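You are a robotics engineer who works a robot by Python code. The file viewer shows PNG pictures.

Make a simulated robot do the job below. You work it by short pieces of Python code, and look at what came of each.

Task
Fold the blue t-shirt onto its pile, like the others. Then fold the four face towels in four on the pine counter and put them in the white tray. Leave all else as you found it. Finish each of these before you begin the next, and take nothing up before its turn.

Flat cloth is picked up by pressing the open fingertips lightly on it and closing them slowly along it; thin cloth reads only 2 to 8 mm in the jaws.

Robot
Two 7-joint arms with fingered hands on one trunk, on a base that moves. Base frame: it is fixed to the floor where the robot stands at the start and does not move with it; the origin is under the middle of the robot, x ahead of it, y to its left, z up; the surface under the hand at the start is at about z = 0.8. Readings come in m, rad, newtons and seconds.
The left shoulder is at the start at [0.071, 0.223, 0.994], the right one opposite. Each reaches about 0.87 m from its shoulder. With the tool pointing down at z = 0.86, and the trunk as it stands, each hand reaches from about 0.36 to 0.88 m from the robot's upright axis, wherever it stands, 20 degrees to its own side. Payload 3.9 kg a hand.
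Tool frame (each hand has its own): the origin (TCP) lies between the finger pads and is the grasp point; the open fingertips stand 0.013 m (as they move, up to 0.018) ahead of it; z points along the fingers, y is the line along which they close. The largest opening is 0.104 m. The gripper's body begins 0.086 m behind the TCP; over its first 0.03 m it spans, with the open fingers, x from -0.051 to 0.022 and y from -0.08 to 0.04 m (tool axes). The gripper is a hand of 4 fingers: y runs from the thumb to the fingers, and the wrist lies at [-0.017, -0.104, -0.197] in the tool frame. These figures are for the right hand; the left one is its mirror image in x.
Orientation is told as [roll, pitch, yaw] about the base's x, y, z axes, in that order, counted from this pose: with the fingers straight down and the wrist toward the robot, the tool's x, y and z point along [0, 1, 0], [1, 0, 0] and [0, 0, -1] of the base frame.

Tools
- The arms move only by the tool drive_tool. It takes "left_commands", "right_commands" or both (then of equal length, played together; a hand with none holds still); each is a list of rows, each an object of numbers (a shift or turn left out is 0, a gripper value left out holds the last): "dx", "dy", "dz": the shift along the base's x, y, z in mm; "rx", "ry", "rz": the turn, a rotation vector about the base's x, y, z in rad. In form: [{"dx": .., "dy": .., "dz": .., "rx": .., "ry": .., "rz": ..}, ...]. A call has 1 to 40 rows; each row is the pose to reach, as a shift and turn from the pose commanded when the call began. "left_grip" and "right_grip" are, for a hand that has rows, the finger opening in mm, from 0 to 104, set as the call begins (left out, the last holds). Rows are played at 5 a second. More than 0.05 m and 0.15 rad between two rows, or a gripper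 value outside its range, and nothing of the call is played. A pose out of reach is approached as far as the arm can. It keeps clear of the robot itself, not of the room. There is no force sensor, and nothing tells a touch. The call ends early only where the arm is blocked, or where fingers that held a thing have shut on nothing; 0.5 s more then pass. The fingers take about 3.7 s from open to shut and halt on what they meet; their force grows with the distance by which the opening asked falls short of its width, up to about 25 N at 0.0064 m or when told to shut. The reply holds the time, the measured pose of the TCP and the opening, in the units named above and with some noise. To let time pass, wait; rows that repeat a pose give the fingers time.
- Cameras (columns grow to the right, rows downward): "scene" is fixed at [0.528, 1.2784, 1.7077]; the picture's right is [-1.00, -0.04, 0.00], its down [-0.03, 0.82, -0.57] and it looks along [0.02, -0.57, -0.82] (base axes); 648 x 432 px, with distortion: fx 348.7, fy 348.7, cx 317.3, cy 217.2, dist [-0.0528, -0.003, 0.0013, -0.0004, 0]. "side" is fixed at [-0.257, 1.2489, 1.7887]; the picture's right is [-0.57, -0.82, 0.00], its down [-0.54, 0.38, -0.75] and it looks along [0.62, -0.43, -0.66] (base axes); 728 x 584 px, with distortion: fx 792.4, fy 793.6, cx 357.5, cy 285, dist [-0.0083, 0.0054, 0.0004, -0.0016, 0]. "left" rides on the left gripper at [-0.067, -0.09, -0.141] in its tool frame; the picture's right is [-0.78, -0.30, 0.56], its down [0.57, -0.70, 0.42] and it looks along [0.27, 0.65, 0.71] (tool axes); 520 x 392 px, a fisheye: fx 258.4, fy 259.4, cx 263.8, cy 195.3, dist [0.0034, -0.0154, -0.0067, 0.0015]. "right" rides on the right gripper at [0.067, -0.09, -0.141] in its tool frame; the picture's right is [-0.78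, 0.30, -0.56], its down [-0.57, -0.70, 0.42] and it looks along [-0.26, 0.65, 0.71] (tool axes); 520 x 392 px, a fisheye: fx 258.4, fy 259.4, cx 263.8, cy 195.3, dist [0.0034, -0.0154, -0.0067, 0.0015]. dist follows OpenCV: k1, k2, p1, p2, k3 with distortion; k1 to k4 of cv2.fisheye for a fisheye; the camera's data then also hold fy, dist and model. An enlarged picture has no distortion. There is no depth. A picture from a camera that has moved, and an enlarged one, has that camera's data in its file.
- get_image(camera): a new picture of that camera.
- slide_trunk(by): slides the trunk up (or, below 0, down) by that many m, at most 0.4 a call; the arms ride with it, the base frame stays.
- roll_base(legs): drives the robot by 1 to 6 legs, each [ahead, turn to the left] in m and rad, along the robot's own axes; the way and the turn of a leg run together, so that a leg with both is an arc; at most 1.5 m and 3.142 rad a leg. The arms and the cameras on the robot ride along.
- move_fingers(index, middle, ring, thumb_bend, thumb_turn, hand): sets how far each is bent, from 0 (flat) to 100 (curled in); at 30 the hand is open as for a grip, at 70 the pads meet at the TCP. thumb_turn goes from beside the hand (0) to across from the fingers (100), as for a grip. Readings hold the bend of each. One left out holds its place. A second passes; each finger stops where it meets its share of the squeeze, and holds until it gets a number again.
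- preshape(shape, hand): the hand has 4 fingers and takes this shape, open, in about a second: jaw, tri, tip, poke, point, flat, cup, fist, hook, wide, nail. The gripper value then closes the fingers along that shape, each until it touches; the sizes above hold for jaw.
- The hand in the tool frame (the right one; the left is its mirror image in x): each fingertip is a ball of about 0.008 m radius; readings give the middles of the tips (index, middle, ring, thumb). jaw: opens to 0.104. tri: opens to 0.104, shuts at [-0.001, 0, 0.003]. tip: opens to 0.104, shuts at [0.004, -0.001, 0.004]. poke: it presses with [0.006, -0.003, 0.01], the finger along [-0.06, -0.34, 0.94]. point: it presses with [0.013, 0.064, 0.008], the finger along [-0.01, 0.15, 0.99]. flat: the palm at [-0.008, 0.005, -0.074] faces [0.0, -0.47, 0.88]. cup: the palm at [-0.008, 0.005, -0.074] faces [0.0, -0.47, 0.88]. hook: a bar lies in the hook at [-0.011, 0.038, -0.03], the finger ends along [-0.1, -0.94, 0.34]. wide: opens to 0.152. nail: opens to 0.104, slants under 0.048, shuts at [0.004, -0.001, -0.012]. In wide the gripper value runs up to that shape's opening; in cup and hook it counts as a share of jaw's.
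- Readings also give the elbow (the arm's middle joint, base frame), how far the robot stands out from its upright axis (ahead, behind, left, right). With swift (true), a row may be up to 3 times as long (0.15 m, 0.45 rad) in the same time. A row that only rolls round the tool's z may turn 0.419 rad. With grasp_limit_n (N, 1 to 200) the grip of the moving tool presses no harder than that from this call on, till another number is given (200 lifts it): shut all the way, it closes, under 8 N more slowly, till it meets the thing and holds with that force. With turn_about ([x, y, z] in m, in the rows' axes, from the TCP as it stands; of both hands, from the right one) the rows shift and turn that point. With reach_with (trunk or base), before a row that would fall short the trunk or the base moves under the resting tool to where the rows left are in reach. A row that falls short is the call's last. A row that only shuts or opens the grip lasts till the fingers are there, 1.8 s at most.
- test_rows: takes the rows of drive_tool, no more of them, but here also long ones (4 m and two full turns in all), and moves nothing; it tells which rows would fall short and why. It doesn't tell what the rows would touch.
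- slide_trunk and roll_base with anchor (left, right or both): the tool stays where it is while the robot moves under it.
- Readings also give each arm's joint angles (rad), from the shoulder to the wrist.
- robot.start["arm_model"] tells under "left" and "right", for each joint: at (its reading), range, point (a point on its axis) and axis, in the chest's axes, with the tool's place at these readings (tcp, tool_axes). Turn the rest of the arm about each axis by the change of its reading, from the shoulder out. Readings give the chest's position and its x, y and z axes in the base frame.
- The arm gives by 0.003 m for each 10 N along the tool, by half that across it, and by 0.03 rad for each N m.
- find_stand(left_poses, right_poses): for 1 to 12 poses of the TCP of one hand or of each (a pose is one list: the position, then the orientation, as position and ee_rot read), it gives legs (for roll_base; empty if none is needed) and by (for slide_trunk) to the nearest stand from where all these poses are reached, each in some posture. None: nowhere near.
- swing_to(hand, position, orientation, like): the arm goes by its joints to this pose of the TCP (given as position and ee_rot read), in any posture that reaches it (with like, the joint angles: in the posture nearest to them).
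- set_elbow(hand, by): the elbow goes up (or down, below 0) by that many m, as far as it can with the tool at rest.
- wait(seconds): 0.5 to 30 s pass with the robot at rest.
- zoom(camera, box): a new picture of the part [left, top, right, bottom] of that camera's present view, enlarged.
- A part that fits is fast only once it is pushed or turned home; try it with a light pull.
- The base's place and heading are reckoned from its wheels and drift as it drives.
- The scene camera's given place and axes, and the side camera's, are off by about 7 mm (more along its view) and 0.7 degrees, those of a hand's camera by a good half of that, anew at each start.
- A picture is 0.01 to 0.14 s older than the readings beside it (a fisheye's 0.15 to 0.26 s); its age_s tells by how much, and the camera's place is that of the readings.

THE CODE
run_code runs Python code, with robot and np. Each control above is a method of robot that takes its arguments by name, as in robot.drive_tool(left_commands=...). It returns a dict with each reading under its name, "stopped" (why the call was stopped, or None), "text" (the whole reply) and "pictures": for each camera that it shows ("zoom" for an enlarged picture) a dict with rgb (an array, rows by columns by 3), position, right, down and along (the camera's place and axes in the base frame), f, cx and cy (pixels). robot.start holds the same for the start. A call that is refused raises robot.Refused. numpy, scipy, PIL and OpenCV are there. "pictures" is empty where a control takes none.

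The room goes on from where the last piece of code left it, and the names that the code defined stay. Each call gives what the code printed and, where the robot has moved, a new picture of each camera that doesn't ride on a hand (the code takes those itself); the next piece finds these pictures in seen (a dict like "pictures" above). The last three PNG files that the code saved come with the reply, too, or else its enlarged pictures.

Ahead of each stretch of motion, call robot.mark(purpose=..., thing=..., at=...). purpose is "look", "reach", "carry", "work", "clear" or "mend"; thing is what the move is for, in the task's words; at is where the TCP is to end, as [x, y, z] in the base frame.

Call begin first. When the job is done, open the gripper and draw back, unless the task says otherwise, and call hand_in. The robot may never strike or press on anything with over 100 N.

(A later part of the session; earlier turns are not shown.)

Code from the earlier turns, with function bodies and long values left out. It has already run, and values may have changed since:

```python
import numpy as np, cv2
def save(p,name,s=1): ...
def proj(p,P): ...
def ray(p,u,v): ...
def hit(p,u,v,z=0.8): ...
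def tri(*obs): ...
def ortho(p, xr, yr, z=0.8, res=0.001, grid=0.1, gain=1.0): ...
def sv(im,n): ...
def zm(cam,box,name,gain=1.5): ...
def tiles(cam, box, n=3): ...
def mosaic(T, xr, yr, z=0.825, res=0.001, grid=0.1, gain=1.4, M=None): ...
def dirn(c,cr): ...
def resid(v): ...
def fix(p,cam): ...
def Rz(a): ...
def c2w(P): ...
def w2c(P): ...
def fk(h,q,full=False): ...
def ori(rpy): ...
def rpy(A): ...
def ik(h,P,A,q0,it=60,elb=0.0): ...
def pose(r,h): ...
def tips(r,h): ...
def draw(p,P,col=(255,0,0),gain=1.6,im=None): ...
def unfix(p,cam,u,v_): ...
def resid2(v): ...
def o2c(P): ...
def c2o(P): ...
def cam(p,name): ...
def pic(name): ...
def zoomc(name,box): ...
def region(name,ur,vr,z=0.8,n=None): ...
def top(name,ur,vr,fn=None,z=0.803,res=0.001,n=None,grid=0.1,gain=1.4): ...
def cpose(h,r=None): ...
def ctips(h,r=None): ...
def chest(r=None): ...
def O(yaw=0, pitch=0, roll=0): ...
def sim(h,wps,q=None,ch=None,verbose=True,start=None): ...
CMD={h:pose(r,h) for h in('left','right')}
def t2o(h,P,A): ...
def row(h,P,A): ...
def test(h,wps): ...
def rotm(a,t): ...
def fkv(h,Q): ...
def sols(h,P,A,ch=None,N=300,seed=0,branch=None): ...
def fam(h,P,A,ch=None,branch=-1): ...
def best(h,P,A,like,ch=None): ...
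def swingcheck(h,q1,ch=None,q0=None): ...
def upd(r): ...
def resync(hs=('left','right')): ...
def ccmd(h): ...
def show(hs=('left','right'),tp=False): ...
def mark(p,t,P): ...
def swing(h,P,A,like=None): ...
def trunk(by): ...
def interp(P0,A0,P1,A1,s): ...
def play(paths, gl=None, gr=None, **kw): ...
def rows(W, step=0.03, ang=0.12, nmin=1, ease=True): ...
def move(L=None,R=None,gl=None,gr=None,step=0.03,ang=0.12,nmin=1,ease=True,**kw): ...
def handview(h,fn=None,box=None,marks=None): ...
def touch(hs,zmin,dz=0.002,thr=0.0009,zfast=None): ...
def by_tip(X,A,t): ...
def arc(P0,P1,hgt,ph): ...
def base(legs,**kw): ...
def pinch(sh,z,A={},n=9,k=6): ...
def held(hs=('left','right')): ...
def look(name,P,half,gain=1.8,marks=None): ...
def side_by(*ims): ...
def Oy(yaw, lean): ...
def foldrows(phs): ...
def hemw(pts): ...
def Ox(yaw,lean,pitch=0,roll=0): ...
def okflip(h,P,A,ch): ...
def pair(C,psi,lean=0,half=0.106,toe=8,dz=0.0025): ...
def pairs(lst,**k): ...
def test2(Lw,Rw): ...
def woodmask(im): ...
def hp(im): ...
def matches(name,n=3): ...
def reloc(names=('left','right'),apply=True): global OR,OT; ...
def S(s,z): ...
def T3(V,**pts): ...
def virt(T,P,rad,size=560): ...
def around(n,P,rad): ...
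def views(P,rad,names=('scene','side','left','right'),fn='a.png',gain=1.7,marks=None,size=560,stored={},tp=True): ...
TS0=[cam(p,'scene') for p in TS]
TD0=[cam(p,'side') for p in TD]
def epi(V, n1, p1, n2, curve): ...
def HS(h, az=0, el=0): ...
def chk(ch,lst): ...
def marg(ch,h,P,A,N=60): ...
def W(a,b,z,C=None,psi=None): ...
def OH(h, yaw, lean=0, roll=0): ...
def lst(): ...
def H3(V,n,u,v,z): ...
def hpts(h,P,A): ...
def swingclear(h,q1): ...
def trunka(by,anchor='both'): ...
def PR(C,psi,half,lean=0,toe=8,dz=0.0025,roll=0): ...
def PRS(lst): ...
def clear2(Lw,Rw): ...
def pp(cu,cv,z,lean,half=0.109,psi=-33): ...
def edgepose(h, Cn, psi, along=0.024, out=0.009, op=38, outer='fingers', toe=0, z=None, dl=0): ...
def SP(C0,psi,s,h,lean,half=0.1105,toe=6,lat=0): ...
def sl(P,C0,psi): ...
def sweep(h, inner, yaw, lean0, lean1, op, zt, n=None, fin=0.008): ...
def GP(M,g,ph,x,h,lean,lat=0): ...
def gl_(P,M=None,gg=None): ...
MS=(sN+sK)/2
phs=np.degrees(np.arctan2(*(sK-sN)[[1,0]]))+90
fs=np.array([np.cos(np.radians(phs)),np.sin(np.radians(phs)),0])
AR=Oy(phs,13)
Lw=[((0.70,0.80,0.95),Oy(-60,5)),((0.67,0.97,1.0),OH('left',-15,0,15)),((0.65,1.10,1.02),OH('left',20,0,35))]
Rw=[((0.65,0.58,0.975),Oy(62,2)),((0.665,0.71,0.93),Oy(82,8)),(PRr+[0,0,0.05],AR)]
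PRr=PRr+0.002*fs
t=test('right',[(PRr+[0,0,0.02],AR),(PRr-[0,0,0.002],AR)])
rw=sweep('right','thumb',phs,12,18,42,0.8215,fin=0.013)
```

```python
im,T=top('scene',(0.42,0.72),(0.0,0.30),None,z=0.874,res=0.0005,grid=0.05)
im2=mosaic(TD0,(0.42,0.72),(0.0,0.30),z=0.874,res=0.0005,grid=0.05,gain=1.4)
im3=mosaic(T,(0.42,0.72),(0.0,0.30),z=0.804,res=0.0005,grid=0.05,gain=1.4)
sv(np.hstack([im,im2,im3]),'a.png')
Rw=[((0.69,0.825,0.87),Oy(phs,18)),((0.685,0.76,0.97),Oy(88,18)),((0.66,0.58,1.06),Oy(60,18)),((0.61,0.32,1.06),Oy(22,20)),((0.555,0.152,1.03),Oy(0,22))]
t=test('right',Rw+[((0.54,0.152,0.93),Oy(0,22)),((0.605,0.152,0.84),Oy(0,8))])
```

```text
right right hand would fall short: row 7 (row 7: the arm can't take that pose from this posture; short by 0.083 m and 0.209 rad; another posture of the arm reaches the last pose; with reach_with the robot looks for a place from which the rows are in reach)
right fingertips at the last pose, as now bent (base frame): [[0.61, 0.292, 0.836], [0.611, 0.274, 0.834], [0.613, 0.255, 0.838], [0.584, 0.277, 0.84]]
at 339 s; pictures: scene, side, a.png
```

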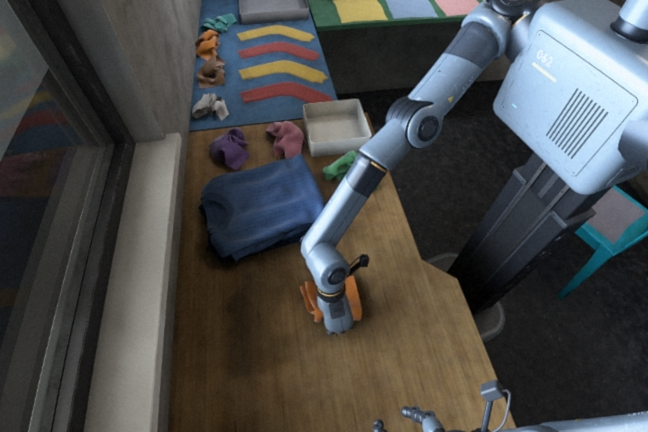

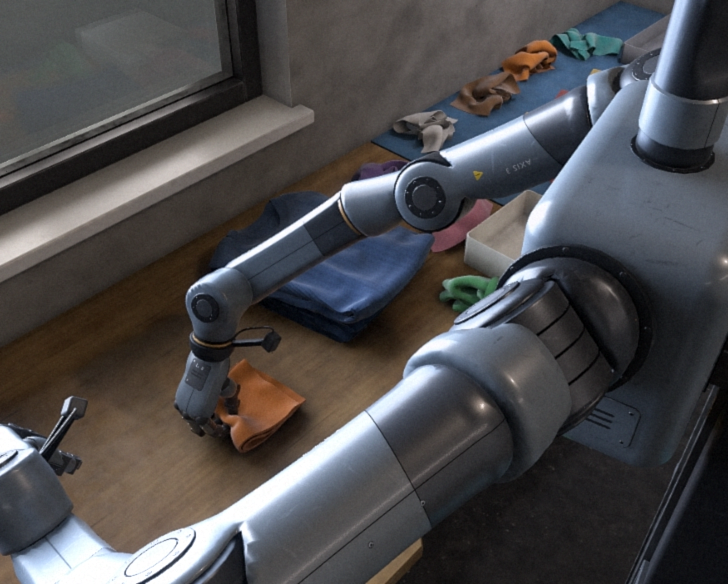

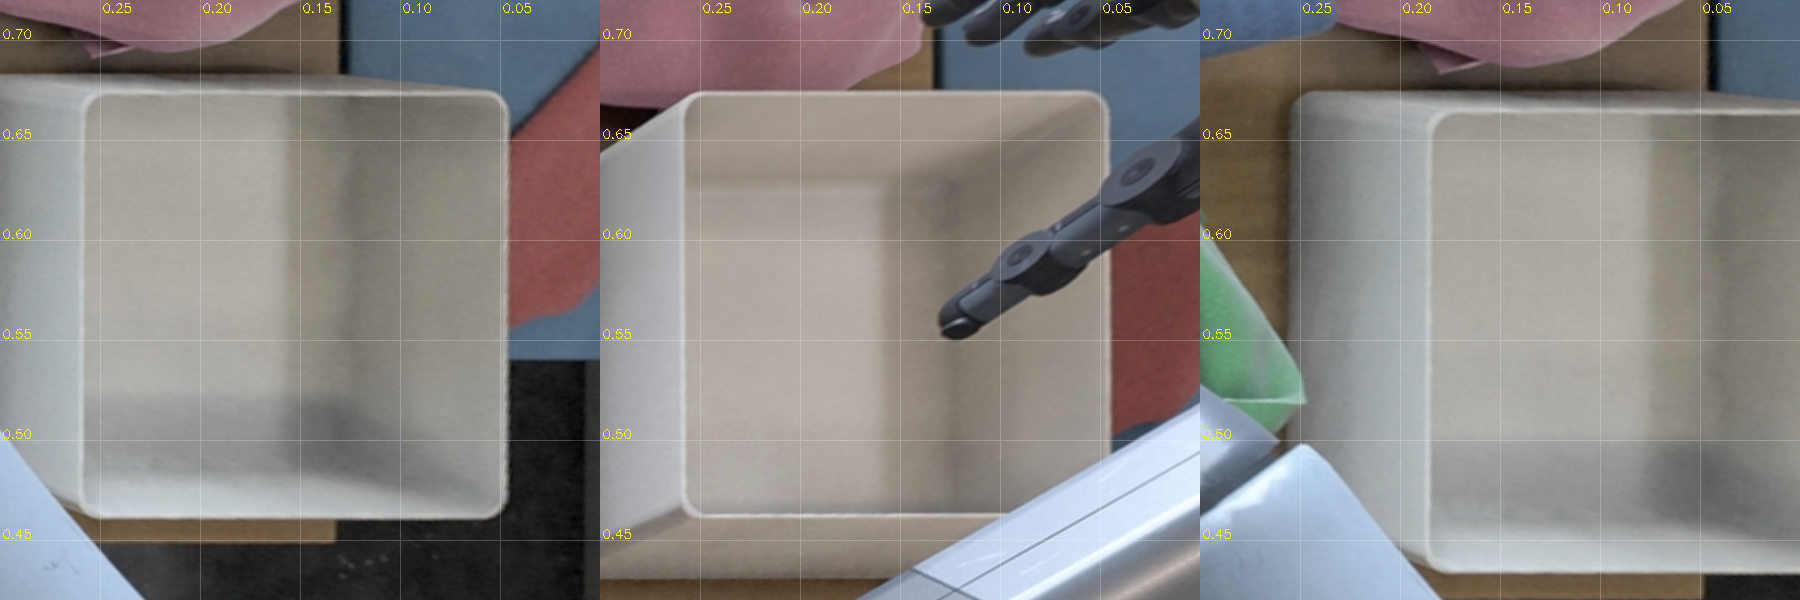

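```python
TC=np.array([0.568,0.153])
def TP(yaw,x,z,lean,lat=0):
    a=np.radians(yaw);f=np.array([np.cos(a),np.sin(a)]);l=np.array([-f[1],f[0]]);c=TC+x*f+lat*l;return np.array([c[0],c[1],z]),Oy(yaw,lean)
Rw=[((0.69,0.825,0.87),Oy(phs,18)),((0.69,0.76,0.97),Oy(95,18)),((0.68,0.58,1.05),Oy(92,18)),((0.62,0.32,1.05),Oy(90,20)),TP(90,-0.02,1.02,22)]
t=test('right',Rw+[TP(90,-0.035,0.93,22),TP(90,0.04,0.84,8)])
fam('right',*TP(90,0.04,0.84,8));fam('right',*TP(90,-0.02,1.02,22));fam('right',*TP(0,0.04,0.84,8));fam('right',*TP(0,-0.02,1.02,22))
```

```text
right every row is in reach
right fingertips at the last pose, as now bent (base frame): [[0.552, 0.325, 0.836], [0.57, 0.327, 0.834], [0.589, 0.328, 0.838], [0.567, 0.3, 0.84]]
right [0.568 0.193 0.84 ] 91
     [ 1.16  1.29 -2.53  1.13 -2.83 -0.87 -2.62] [0.49 0.26 1.35] margin 0.03
     [ 0.73  1.52 -1.76  1.28  2.82 -0.81 -2.27] [0.43 0.21 1.35] margin 0.04
     [ 0.56  1.53 -1.53  1.31  2.69 -0.82 -2.19] [0.41 0.2  1.34] margin 0.18
     [ 0.16  1.51 -0.98  1.36  2.41 -0.87 -2.03] [0.37 0.19 1.32] margin 0.46
     [-0.22  1.32 -0.37  1.39  2.   -1.03 -1.86] [0.32 0.19 1.27] margin 0.86
     [-0.24  1.29 -0.32  1.39  1.96 -1.05 -1.84] [0.32 0.19 1.27] margin 0.90
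     [-0.3   0.9   0.14  1.4   1.48 -1.38 -1.79] [0.28 0.23 1.19] margin 0.63
     [-0.05  0.41  0.66  1.36  0.81 -1.8  -1.99] [0.31 0.33 1.1 ] margin 0.20
     [ 0.47  0.19  1.37  1.2  -0.1  -1.92 -2.49] [0.43 0.42 1.12] margin 0.08
     [ 0.73  0.24  1.78  1.11 -0.57 -1.81 -2.72] [0.49 0.43 1.16] margin 0.20
     [ 0.8   0.28  1.91  1.08 -0.7  -1.76 -2.77] [0.5  0.43 1.17] margin 0.23
     [ 1.05  0.5   2.42  1.01 -1.26 -1.51 -2.92] [0.54 0.4  1.24] margin 0.08
right [0.568 0.133 1.02 ] 79
     [ 1.55  2.11 -2.2   1.79  2.1  -0.97 -1.72] [0.31 0.19 1.45] margin 0.37
     [ 1.17  2.07 -1.87  1.79  2.2  -0.93 -1.75] [0.32 0.19 1.46] margin 0.49
     [ 0.82  2.06 -1.55  1.79  2.28 -0.9  -1.78] [0.33 0.2  1.47] margin 0.51
     [ 0.48  2.06 -1.24  1.78  2.36 -0.88 -1.82] [0.34 0.2  1.47] margin 0.50
     [-0.53  2.2  -0.39  1.67  2.75 -0.8  -2.03] [0.38 0.23 1.5 ] margin 0.12
     [-0.99  2.53 -0.29  1.5  -2.86 -0.84 -2.47] [0.46 0.3  1.5 ] margin 0.00
     [-0.72  1.29  0.5   1.78  1.65 -1.4  -1.53] [0.25 0.17 1.31] margin 0.44
     [-0.47  0.98  0.56  1.79  1.35 -1.71 -1.55] [0.24 0.2  1.22] margin 0.30
     [ 1.06  0.3   1.79  1.47 -1.02 -1.89 -2.92] [0.55 0.45 1.24] margin 0.08
     [ 1.17  0.35  1.91  1.45 -1.16 -1.79 -2.97] [0.56 0.45 1.27] margin 0.03
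     [ 1.73  0.8   2.52  1.43 -2.   -1.17 -2.97] [0.56 0.39 1.44] margin 0.03
right [0.608 0.153 0.84 ] 134
     [ 1.    1.53 -2.27  1.27 -2.2  -0.25 -1.96] [0.44 0.22 1.37] margin 0.29
     [ 0.91  1.56 -2.12  1.3  -2.38 -0.2  -1.85] [0.43 0.21 1.37] margin 0.45
     [-0.32  1.49 -0.76  1.43  0.02  0.03  1.62] [0.31 0.17 1.32] margin 0.84
     [-0.51  1.27 -0.28  1.58  0.99 -0.33  0.39] [0.27 0.18 1.28] margin 0.64
     [-0.33  0.47  0.46  1.56  0.73 -1.   -0.35] [0.23 0.31 1.11] margin 0.82
     [-0.26  0.37  0.56  1.56  0.66 -1.07 -0.44] [0.24 0.33 1.1 ] margin 0.77
     [ 0.1   0.09  1.03  1.51  0.33 -1.29 -0.83] [0.33 0.42 1.08] margin 0.49
     [ 0.74  0.12  1.83  1.4  -0.23 -1.33 -1.41] [0.48 0.46 1.15] margin 0.52
     [ 0.83  0.17  1.96  1.38 -0.33 -1.3  -1.5 ] [0.5  0.46 1.17] margin 0.57
     [ 2.85  2.38  2.43  1.42  0.81 -0.07  0.73] [0.31 0.19 1.32] margin 0.12
right [0.548 0.153 1.02 ] 127
     [ 1.41  2.31 -2.18  2.06  1.55 -0.62  0.17] [0.25 0.19 1.46] margin 0.26
     [ 1.17  2.26 -1.99  2.07  1.64 -0.54  0.17] [0.27 0.2  1.47] margin 0.30
     [ 0.68  2.23 -1.57  2.08  1.81 -0.41  0.13] [0.3  0.21 1.5 ] margin 0.34
     [ 0.24  2.24 -1.19  2.06  2.03 -0.32  0.03] [0.32 0.22 1.52] margin 0.32
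     [-0.35  2.35 -0.69  1.95  2.71 -0.26 -0.46] [0.38 0.25 1.54] margin 0.15
     [-0.61  0.79  0.63  2.01  1.   -1.48 -0.01] [0.19 0.23 1.2 ] margin 0.50
     [ 0.62  0.11  1.41  1.83 -0.36 -1.92 -1.15] [0.46 0.46 1.13] margin 0.09
     [ 1.16  0.24  1.9   1.73 -0.9  -1.61 -1.56] [0.56 0.48 1.26] margin 0.40
     [ 1.32  0.33  2.04  1.71 -1.06 -1.48 -1.65] [0.57 0.47 1.3 ] margin 0.53
     [ 1.7   0.66  2.35  1.66 -1.47 -1.06 -1.79] [0.57 0.42 1.43] margin 0.21
at 339 s; pictures: scene, side
```

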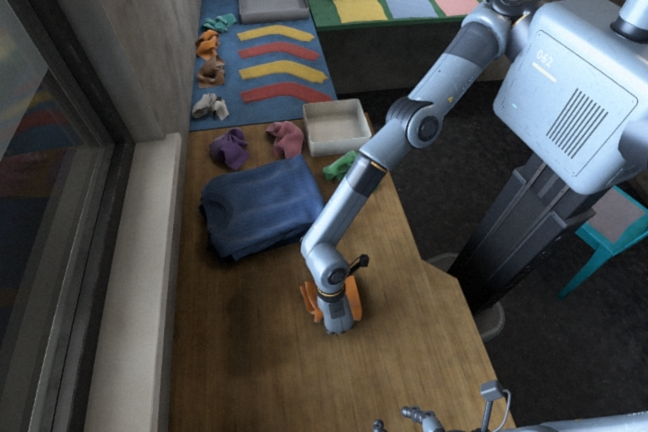

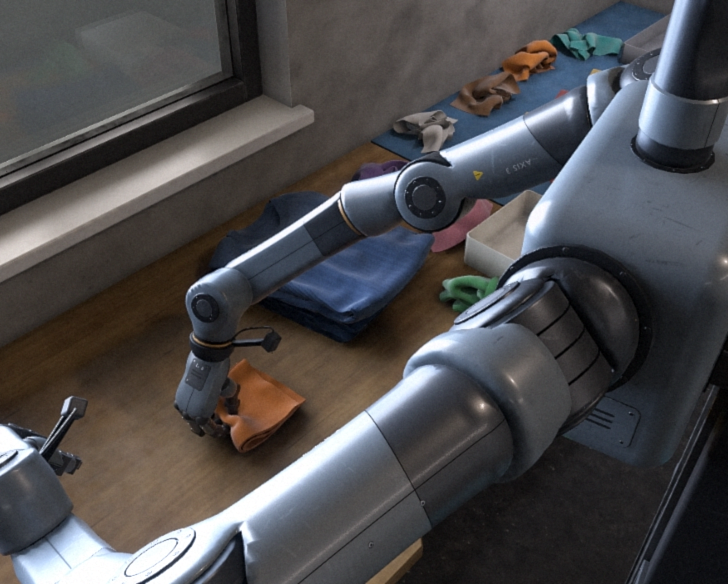

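```python
mark('carry','orange face towel',TP(90,0.04,0.84,8)[0])
move(R=[((0.69,0.825,0.87),Oy(phs,18)),((0.69,0.77,0.97),Oy(95,18)),((0.688,0.73,1.0),Oy(94,18))],step=0.028)
held(['right']);show(['right'])
V=views((0.688,0.71,0.94),0.12,fn='a.png',size=600,gain=1.5)
```

```text
right gap 0.0 thumb to index, middle mm [27.9 26.9] [70.0, 70.0, 71.0, 63.0, 100.0] (empty 12.7, 15.0)
right t 341.6 [0.6888 0.7292 1.0001] err mm [ 0.8 -0.8  0.1] rot [-0.002  0.004  0.006] gap 0.0 [70.0, 70.0, 71.0, 63.0, 100.0] q [1.731, 0.688, -2.246, 1.41, -0.611, 0.567, 2.114]
at 343 s; pictures: scene, side, a.png
```

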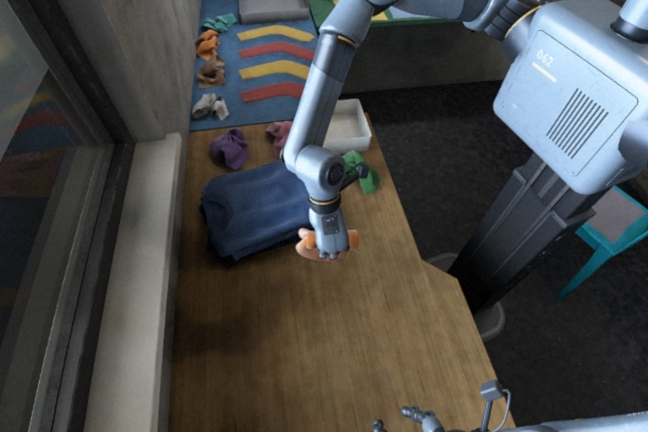

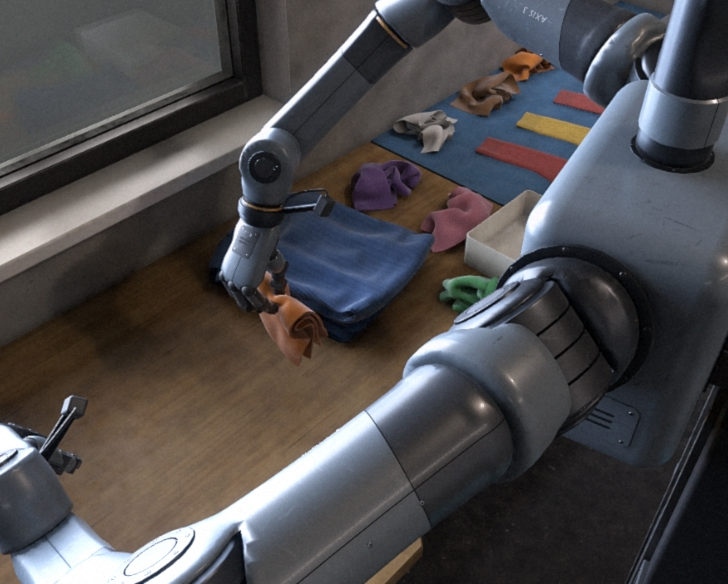

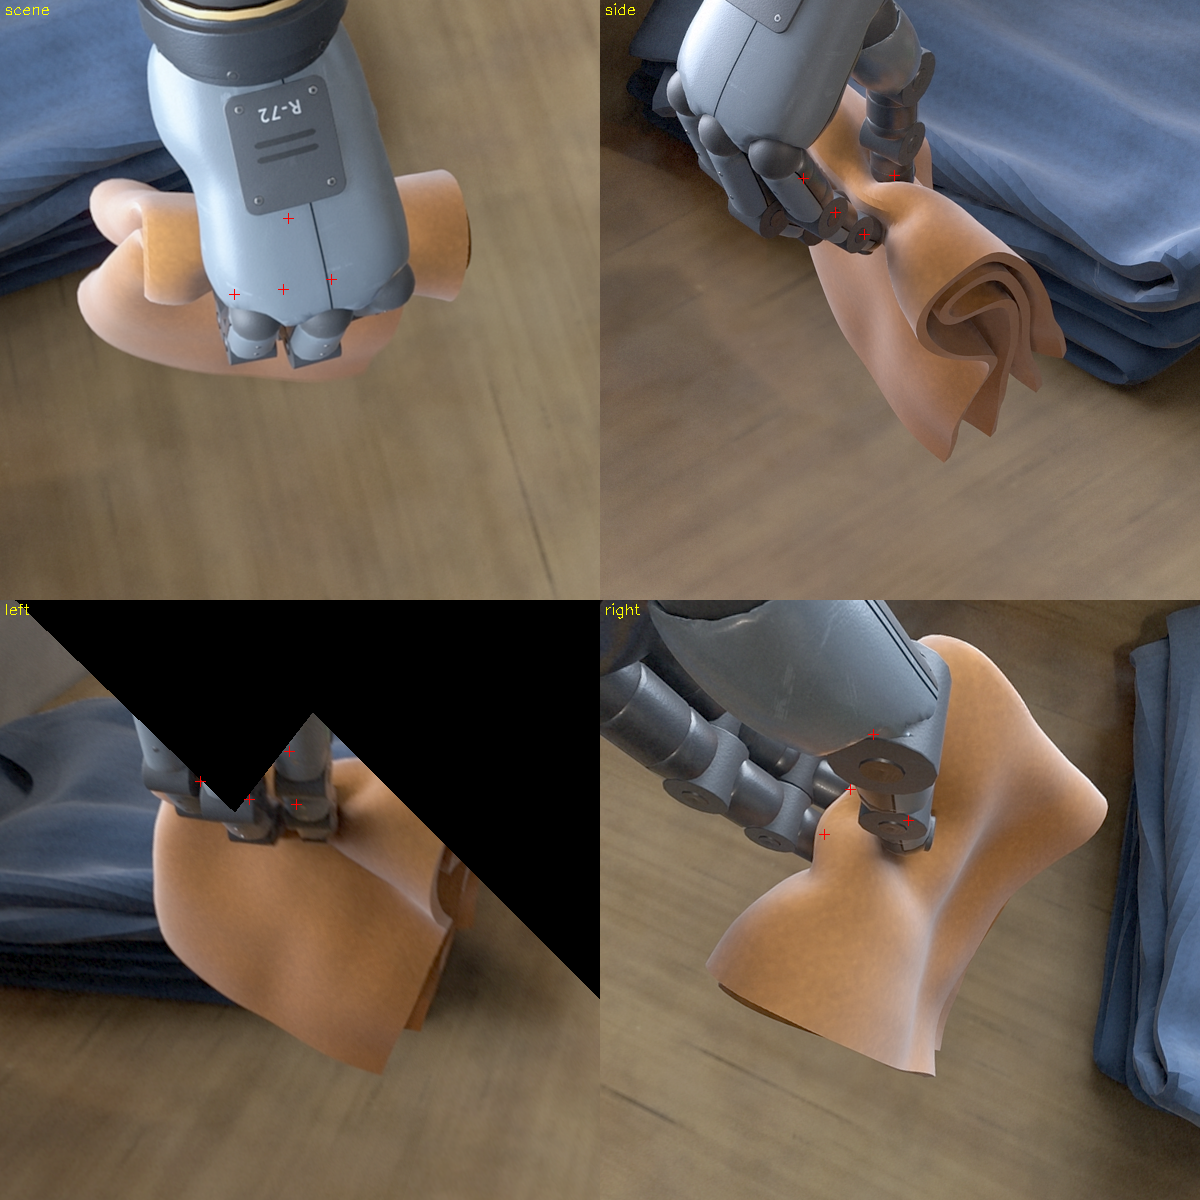

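```python
P0=cpose('right')[0]
for k in [dict(side=(945,460),left=(381,1073)),dict(side=(993,435),left=(420,1028)),dict(side=(1062,357),right=(934,1076)),dict(side=(1038,390),right=(938,1050))]:
    print(np.round(T3(V,**k)-P0,3))
print(np.round(H3(V,'right',1105,805,0.92)-P0,3),np.round(H3(V,'right',1105,805,0.90)-P0,3),np.round(H3(V,'scene',95,200,0.92)-P0,3),np.round(H3(V,'scene',80,300,0.90)-P0,3))
```

```text
[0.6531 0.7147 0.8707] res mm [5.2 5.2]
[-0.036 -0.015 -0.129]
[0.6408 0.6997 0.8859] res mm [4.8 4.8]
[-0.048 -0.029 -0.114]
[0.6331 0.6706 0.9246] res mm [0.7 0.7]
[-0.056 -0.059 -0.075]
[0.6449 0.6721 0.8975] res mm [0.5 0.5]
[-0.044 -0.057 -0.103]
[ 0.087 -0.083 -0.08 ] [ 0.1   -0.086 -0.1  ] [ 0.07  -0.096 -0.08 ] [ 0.085 -0.062 -0.1  ]
at 343 s; pictures: none, as the robot has not moved
```

```python
def TV(v,z,lean,u=0.563):return np.array([u,v,z]),Oy(90,lean)
Rw=[((0.675,0.58,1.05),Oy(92,18)),((0.61,0.32,1.05),Oy(90,20)),TV(0.17,1.03,22),TV(0.145,0.995,23),TV(0.12,0.962,24),TV(0.095,0.944,25),TV(0.098,0.926,25),TV(0.125,0.897,22)]
t=test('right',Rw+[TV(0.188,0.832,8)])
if 'every row' in t['text']:
    R1=rows({'right':Rw[:3]},0.04,0.14,1,True)['right']
    # one flowing call: fast over the counter, slower into the tray
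    sav=CMD['right'];CMD['right']=t2o('right',*R1[-1]);R2=rows({'right':Rw[3:]},0.018,0.12,1,False)['right'];CMD['right']=sav
    play({'right':R1+R2})
held(['right']);show(['right'])
V=views((0.565,0.14,0.85),0.15,names=('scene','side','right'),fn='a.png',size=600,gain=1.4)
```

```text
right every row is in reach
right fingertips at the last pose, as now bent (base frame): [[0.549, 0.316, 0.827], [0.567, 0.319, 0.825], [0.586, 0.321, 0.83], [0.563, 0.293, 0.832]]
right gap 0.0 thumb to index, middle mm [27.9 26.6] [70.0, 70.0, 71.0, 63.0, 100.0] (empty 12.7, 15.0)
right t 349.2 [0.5629 0.1241 0.8963] err mm [-0.1 -0.9 -0.7] rot [-0.002 -0.003 -0.003] gap 0.0 [70.0, 70.0, 71.0, 63.0, 100.0] q [0.859, 1.709, -2.129, 1.328, -0.241, 0.696, 0.637]
at 349 s; pictures: scene, side, a.png
```

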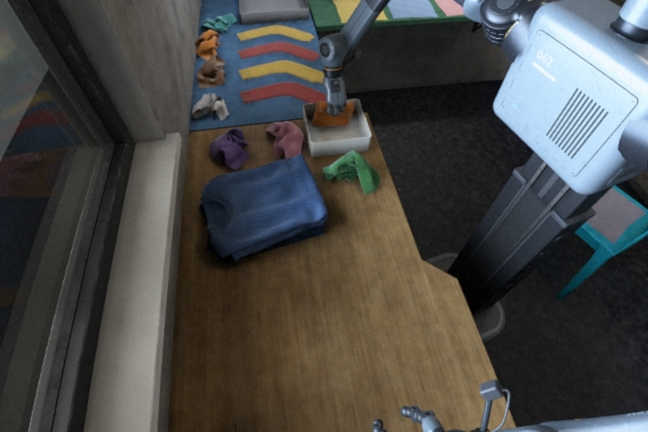

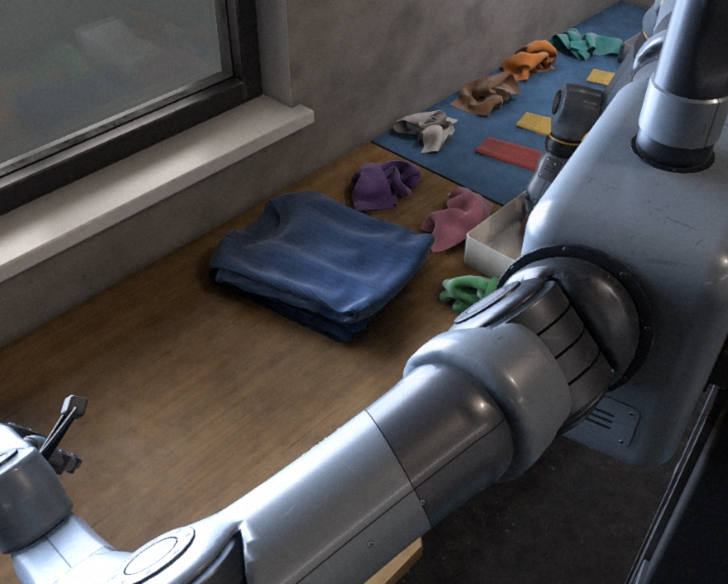

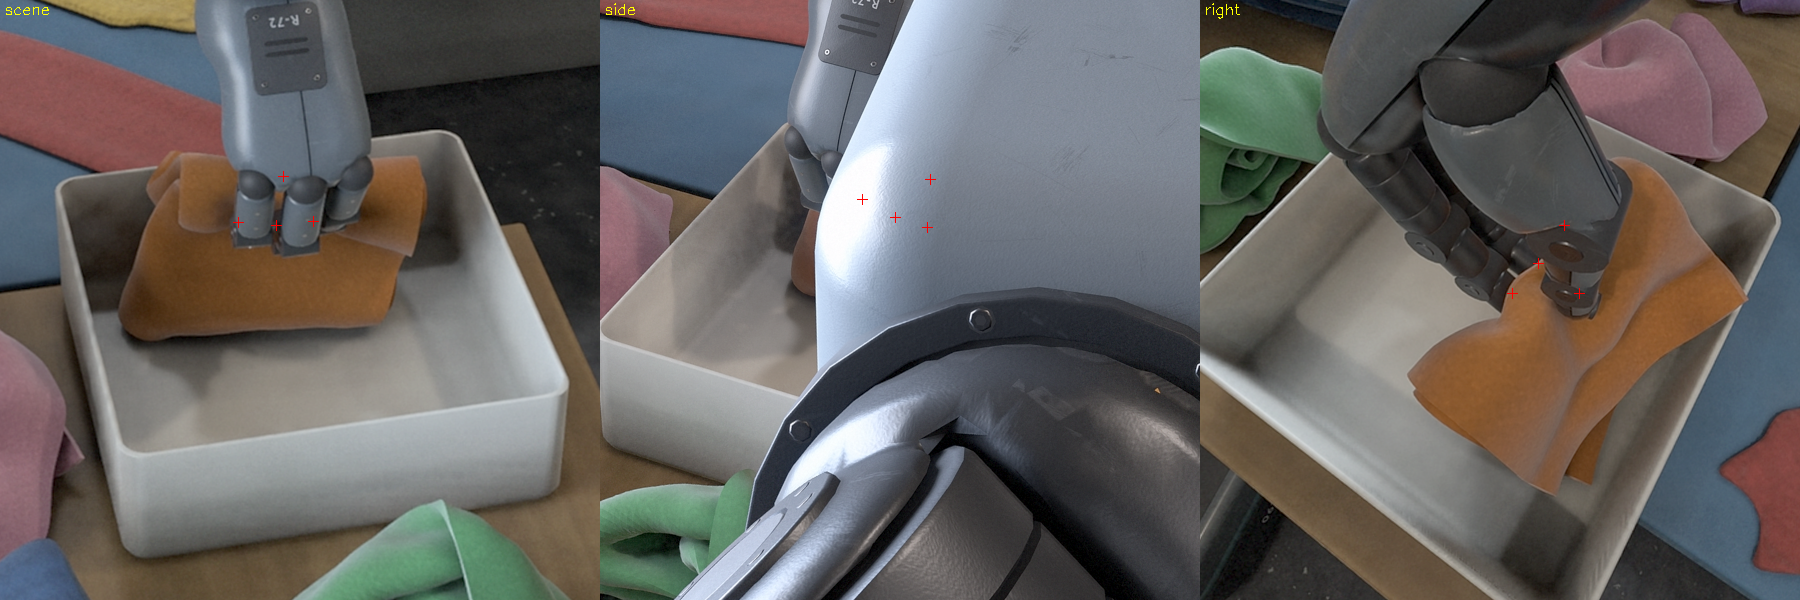

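```python
move(R=[TV(0.162,0.866,16),TV(0.19,0.836,9)],step=0.016)
held(['right']);show(['right'])
V=views((0.565,0.15,0.83),0.15,names=('scene','side','right'),fn='a.png',size=600,gain=1.4)
```

```text
right gap 0.0 thumb to index, middle mm [27.2 26.8] [69.0, 69.0, 70.0, 64.0, 100.0] (empty 12.7, 15.0)
right t 351.7 [0.5632 0.1889 0.8358] err mm [ 0.2 -1.1 -0.2] rot [-0.004 -0.004 -0.001] gap 0.0 [69.0, 69.0, 70.0, 64.0, 100.0] q [0.668, 1.513, -2.026, 1.229, 0.061, 0.791, 0.429]
at 352 s; pictures: scene, side, a.png
```

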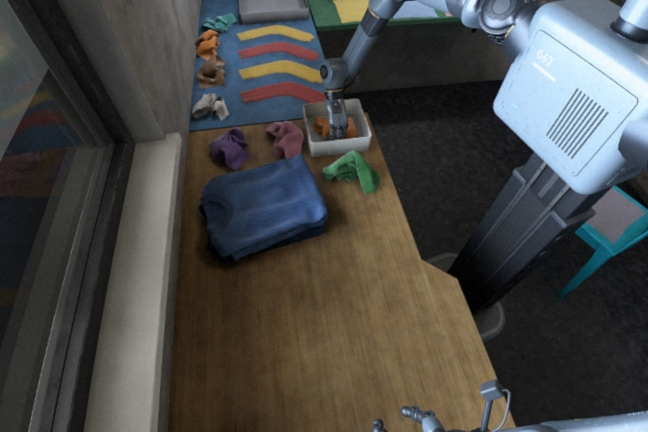

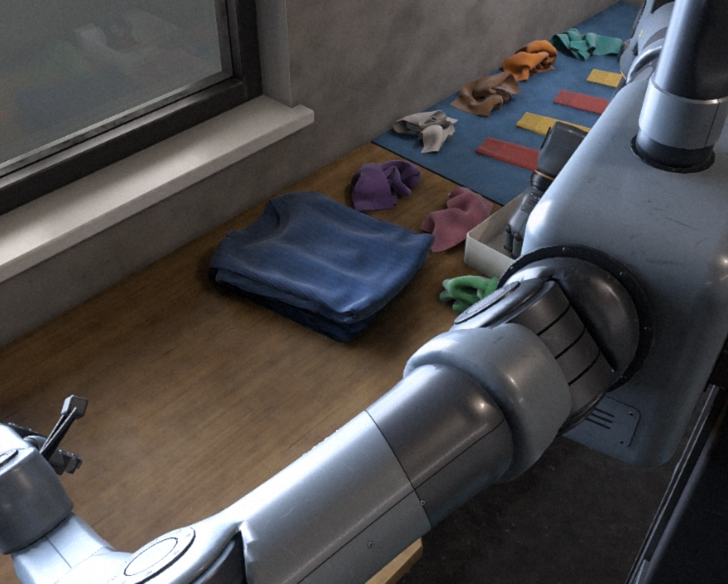

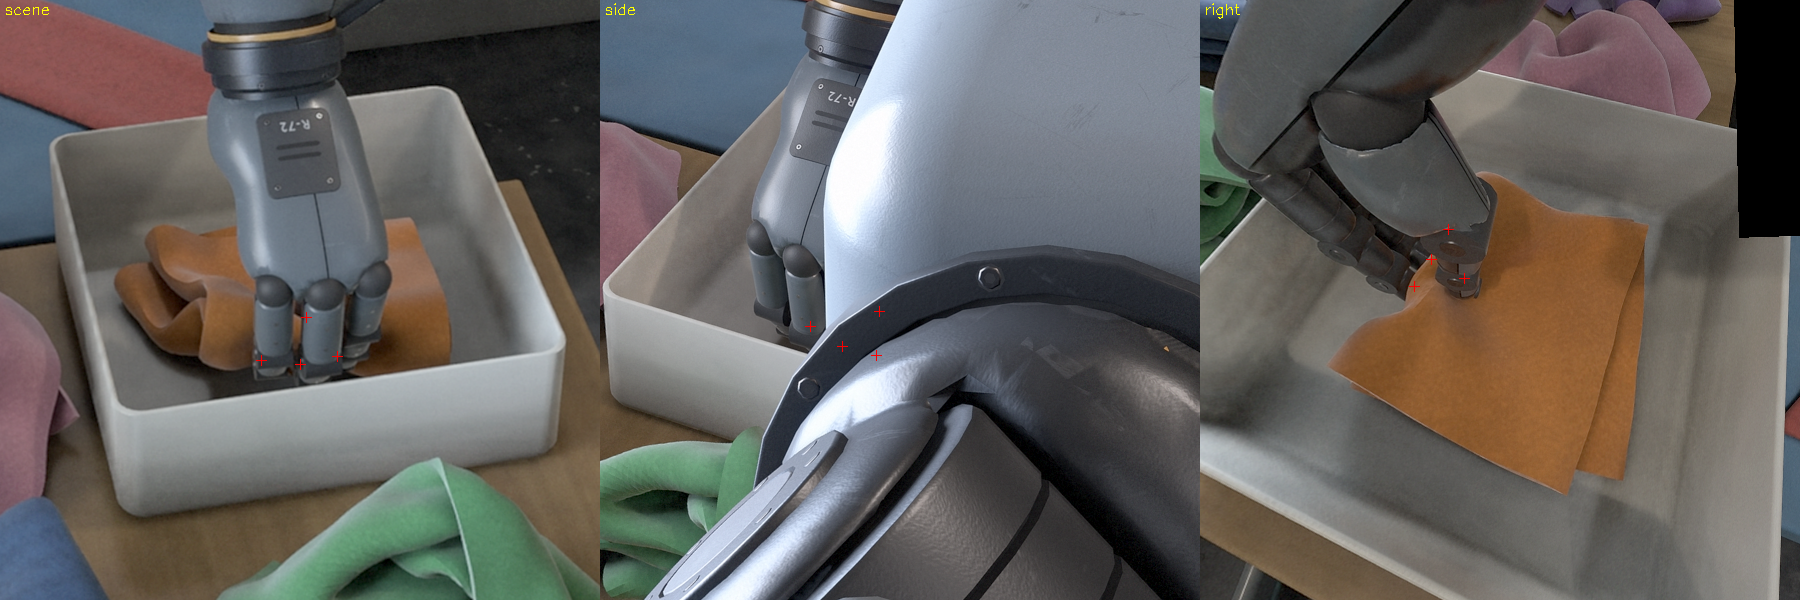

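```python
mark('clear','orange face towel',(0.56,0.22,0.96))
play({'right':[TV(0.189,0.831,7),TV(0.187,0.83,6),TV(0.186,0.831,5),TV(0.186,0.838,4),TV(0.186,0.855,3),TV(0.186,0.88,2),TV(0.188,0.91,1),TV(0.195,0.94,0),TV(0.205,0.96,0)]},gr=40)
show(['right'])
V=views((0.565,0.15,0.82),0.14,names=('scene','side','right'),fn='a.png',size=600,gain=1.4)
V2=views((0.53,0.38,0.83),0.13,names=('scene','side','right','left'),fn='b.png',size=640,gain=1.5,stored={'S':TS0,'D':TD0})
```

```text
right t 354.1 [0.563  0.2049 0.9604] err mm [ 0.  -0.1  0.4] rot [-0.    -0.004 -0.   ] gap 0.0405 [55.0, 55.0, 55.0, 55.0, 100.0] q [0.834, 1.831, -2.012, 1.449, -0.105, 1.016, 0.555]
at 354 s; pictures: scene, side, a.png, b.png
```

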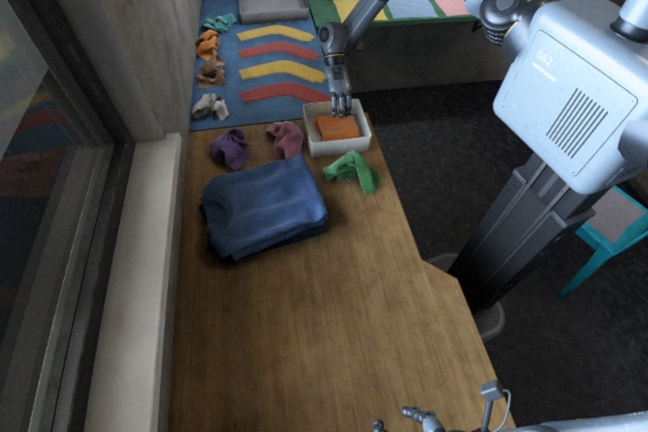

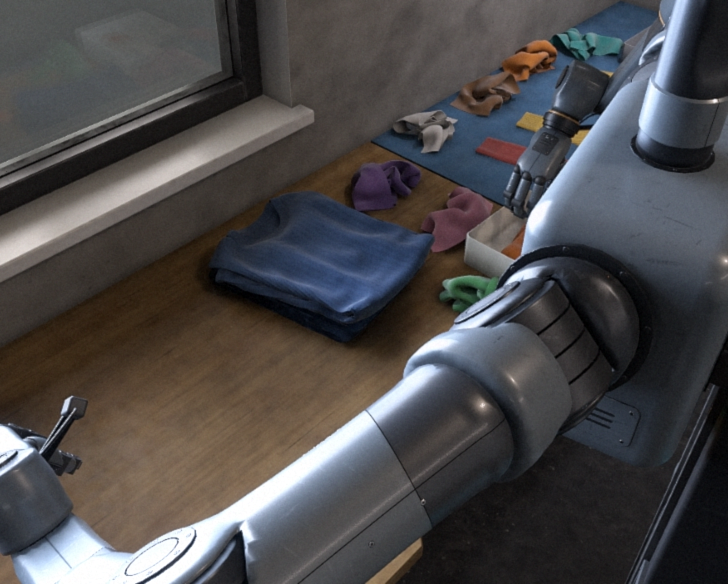

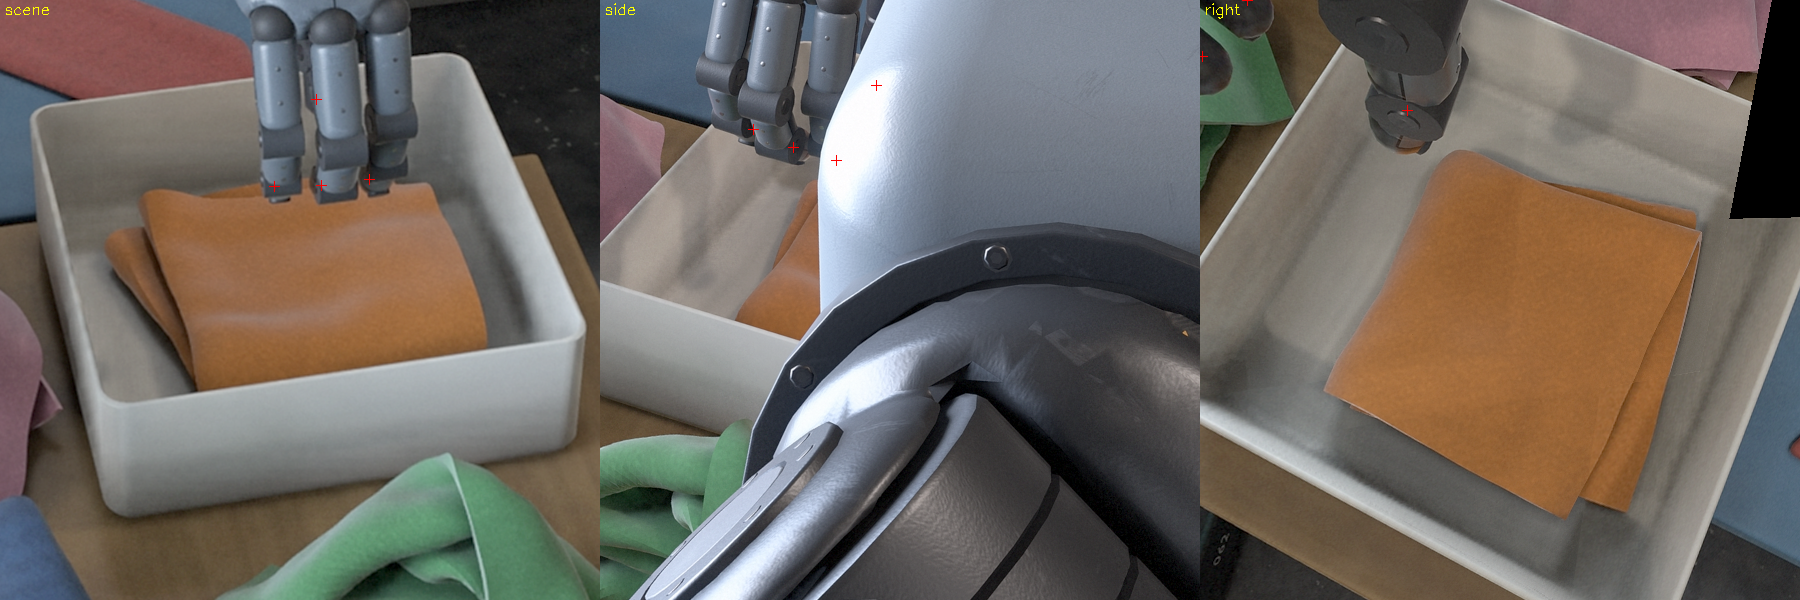

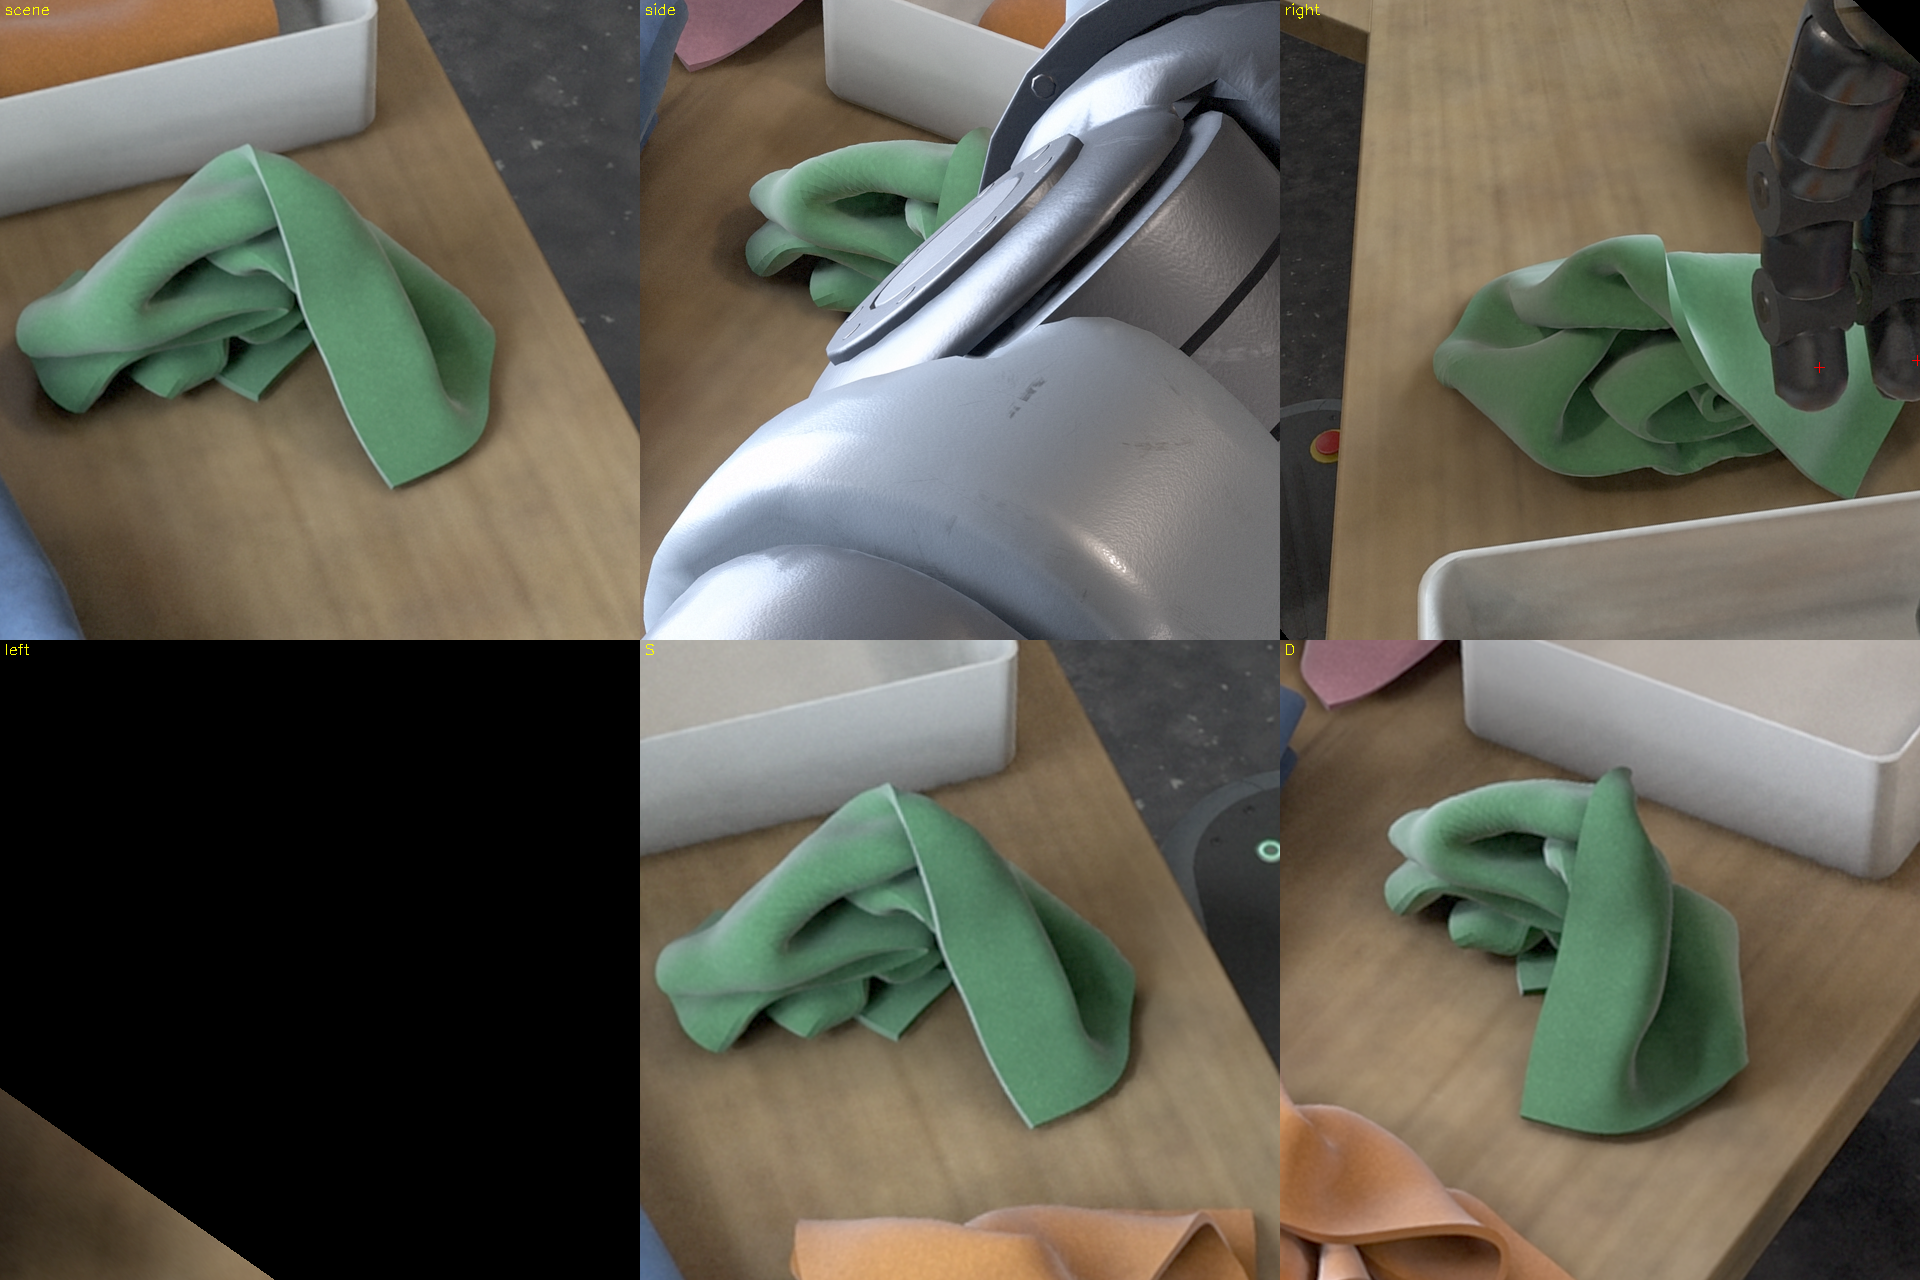

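```python
for n,p in dict(topN=(1565,517),botN=(1630,510),topK=(1700,235),botK=(1695,210),spN=(1325,388),spK=(1455,150)).items():print(n,np.round(H3(V,'right',*p,0.825 if n[:3]!='bot' else 0.811),3))
print(T3(V2,S=(1032,1127),D=(1521,1114)),T3(V2,scene=(248,146),right=(1668,255)))
Vg=views((0.58,0.33,0.84),0.085,names=('scene','right'),fn='a.png',size=800,gain=1.6);VG0=Vg
print(V2['right']['position'],H3(V2,'right',1853,497,0.805))
```

```text
topN [0.492 0.083 0.825]
botN [0.507 0.057 0.811]
topK [0.635 0.079 0.825]
botK [0.654 0.085 0.811]
spN [0.493 0.2   0.825]
spK [0.623 0.204 0.825]
[0.5245 0.4526 0.8064] res mm [0.8 0.8]
[0.5467 0.3399 0.8968] res mm [0.1 0.1]
[0.5245 0.4526 0.8064] [0.5467 0.3399 0.8968]
[0.4926 0.1137 1.0957] [0.6138 0.299  0.805 ]
at 354 s; pictures: a.png
```

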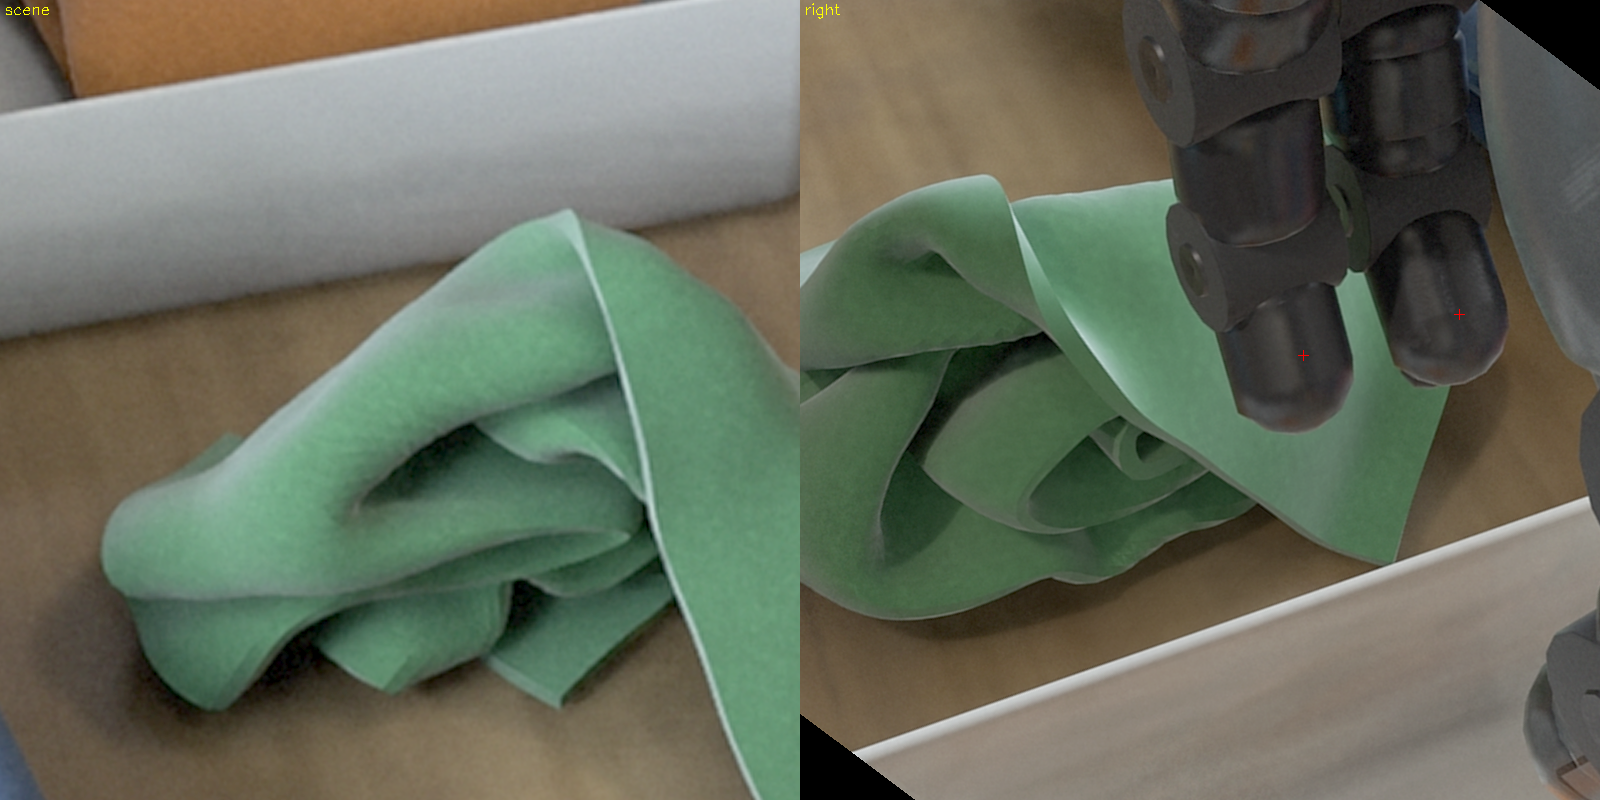

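```python
tipF=(-0.001,0.014,0.004)
def FT(u,v,z,yaw=90,lean=20):return by_tip((u,v,z),Oy(yaw,lean),tipF)
mark('mend','orange face towel',FT(0.54,0.097,0.829)[0])
move(R=[FT(0.535,0.15,0.90,90,12),FT(0.524,0.12,0.85),FT(0.524,0.12,0.832)],gr=14,step=0.022)
show(['right'],True)
V=views((0.55,0.12,0.82),0.09,names=('scene','right'),fn='a.png',size=700,gain=1.5)
```

```text
right t 356.4 [0.5226 0.1085 0.8405] err mm [-0.4  0.3 -0. ] rot [ 0.005  0.002 -0.001] gap 0.0137 [65.0, 65.0, 65.0, 65.0, 100.0] q [0.602, 1.59, -2.04, 1.225, 0.019, 0.693, 0.386]
    tips [[0.0076, 0.0142, 0.0041], [-0.011, 0.0156, 0.0036], [-0.0307, 0.0153, 0.0014], [-0.0004, -0.016, 0.0025]] z [0.8319 0.8318 0.834  0.8435]
at 356 s; pictures: scene, side, a.png
```

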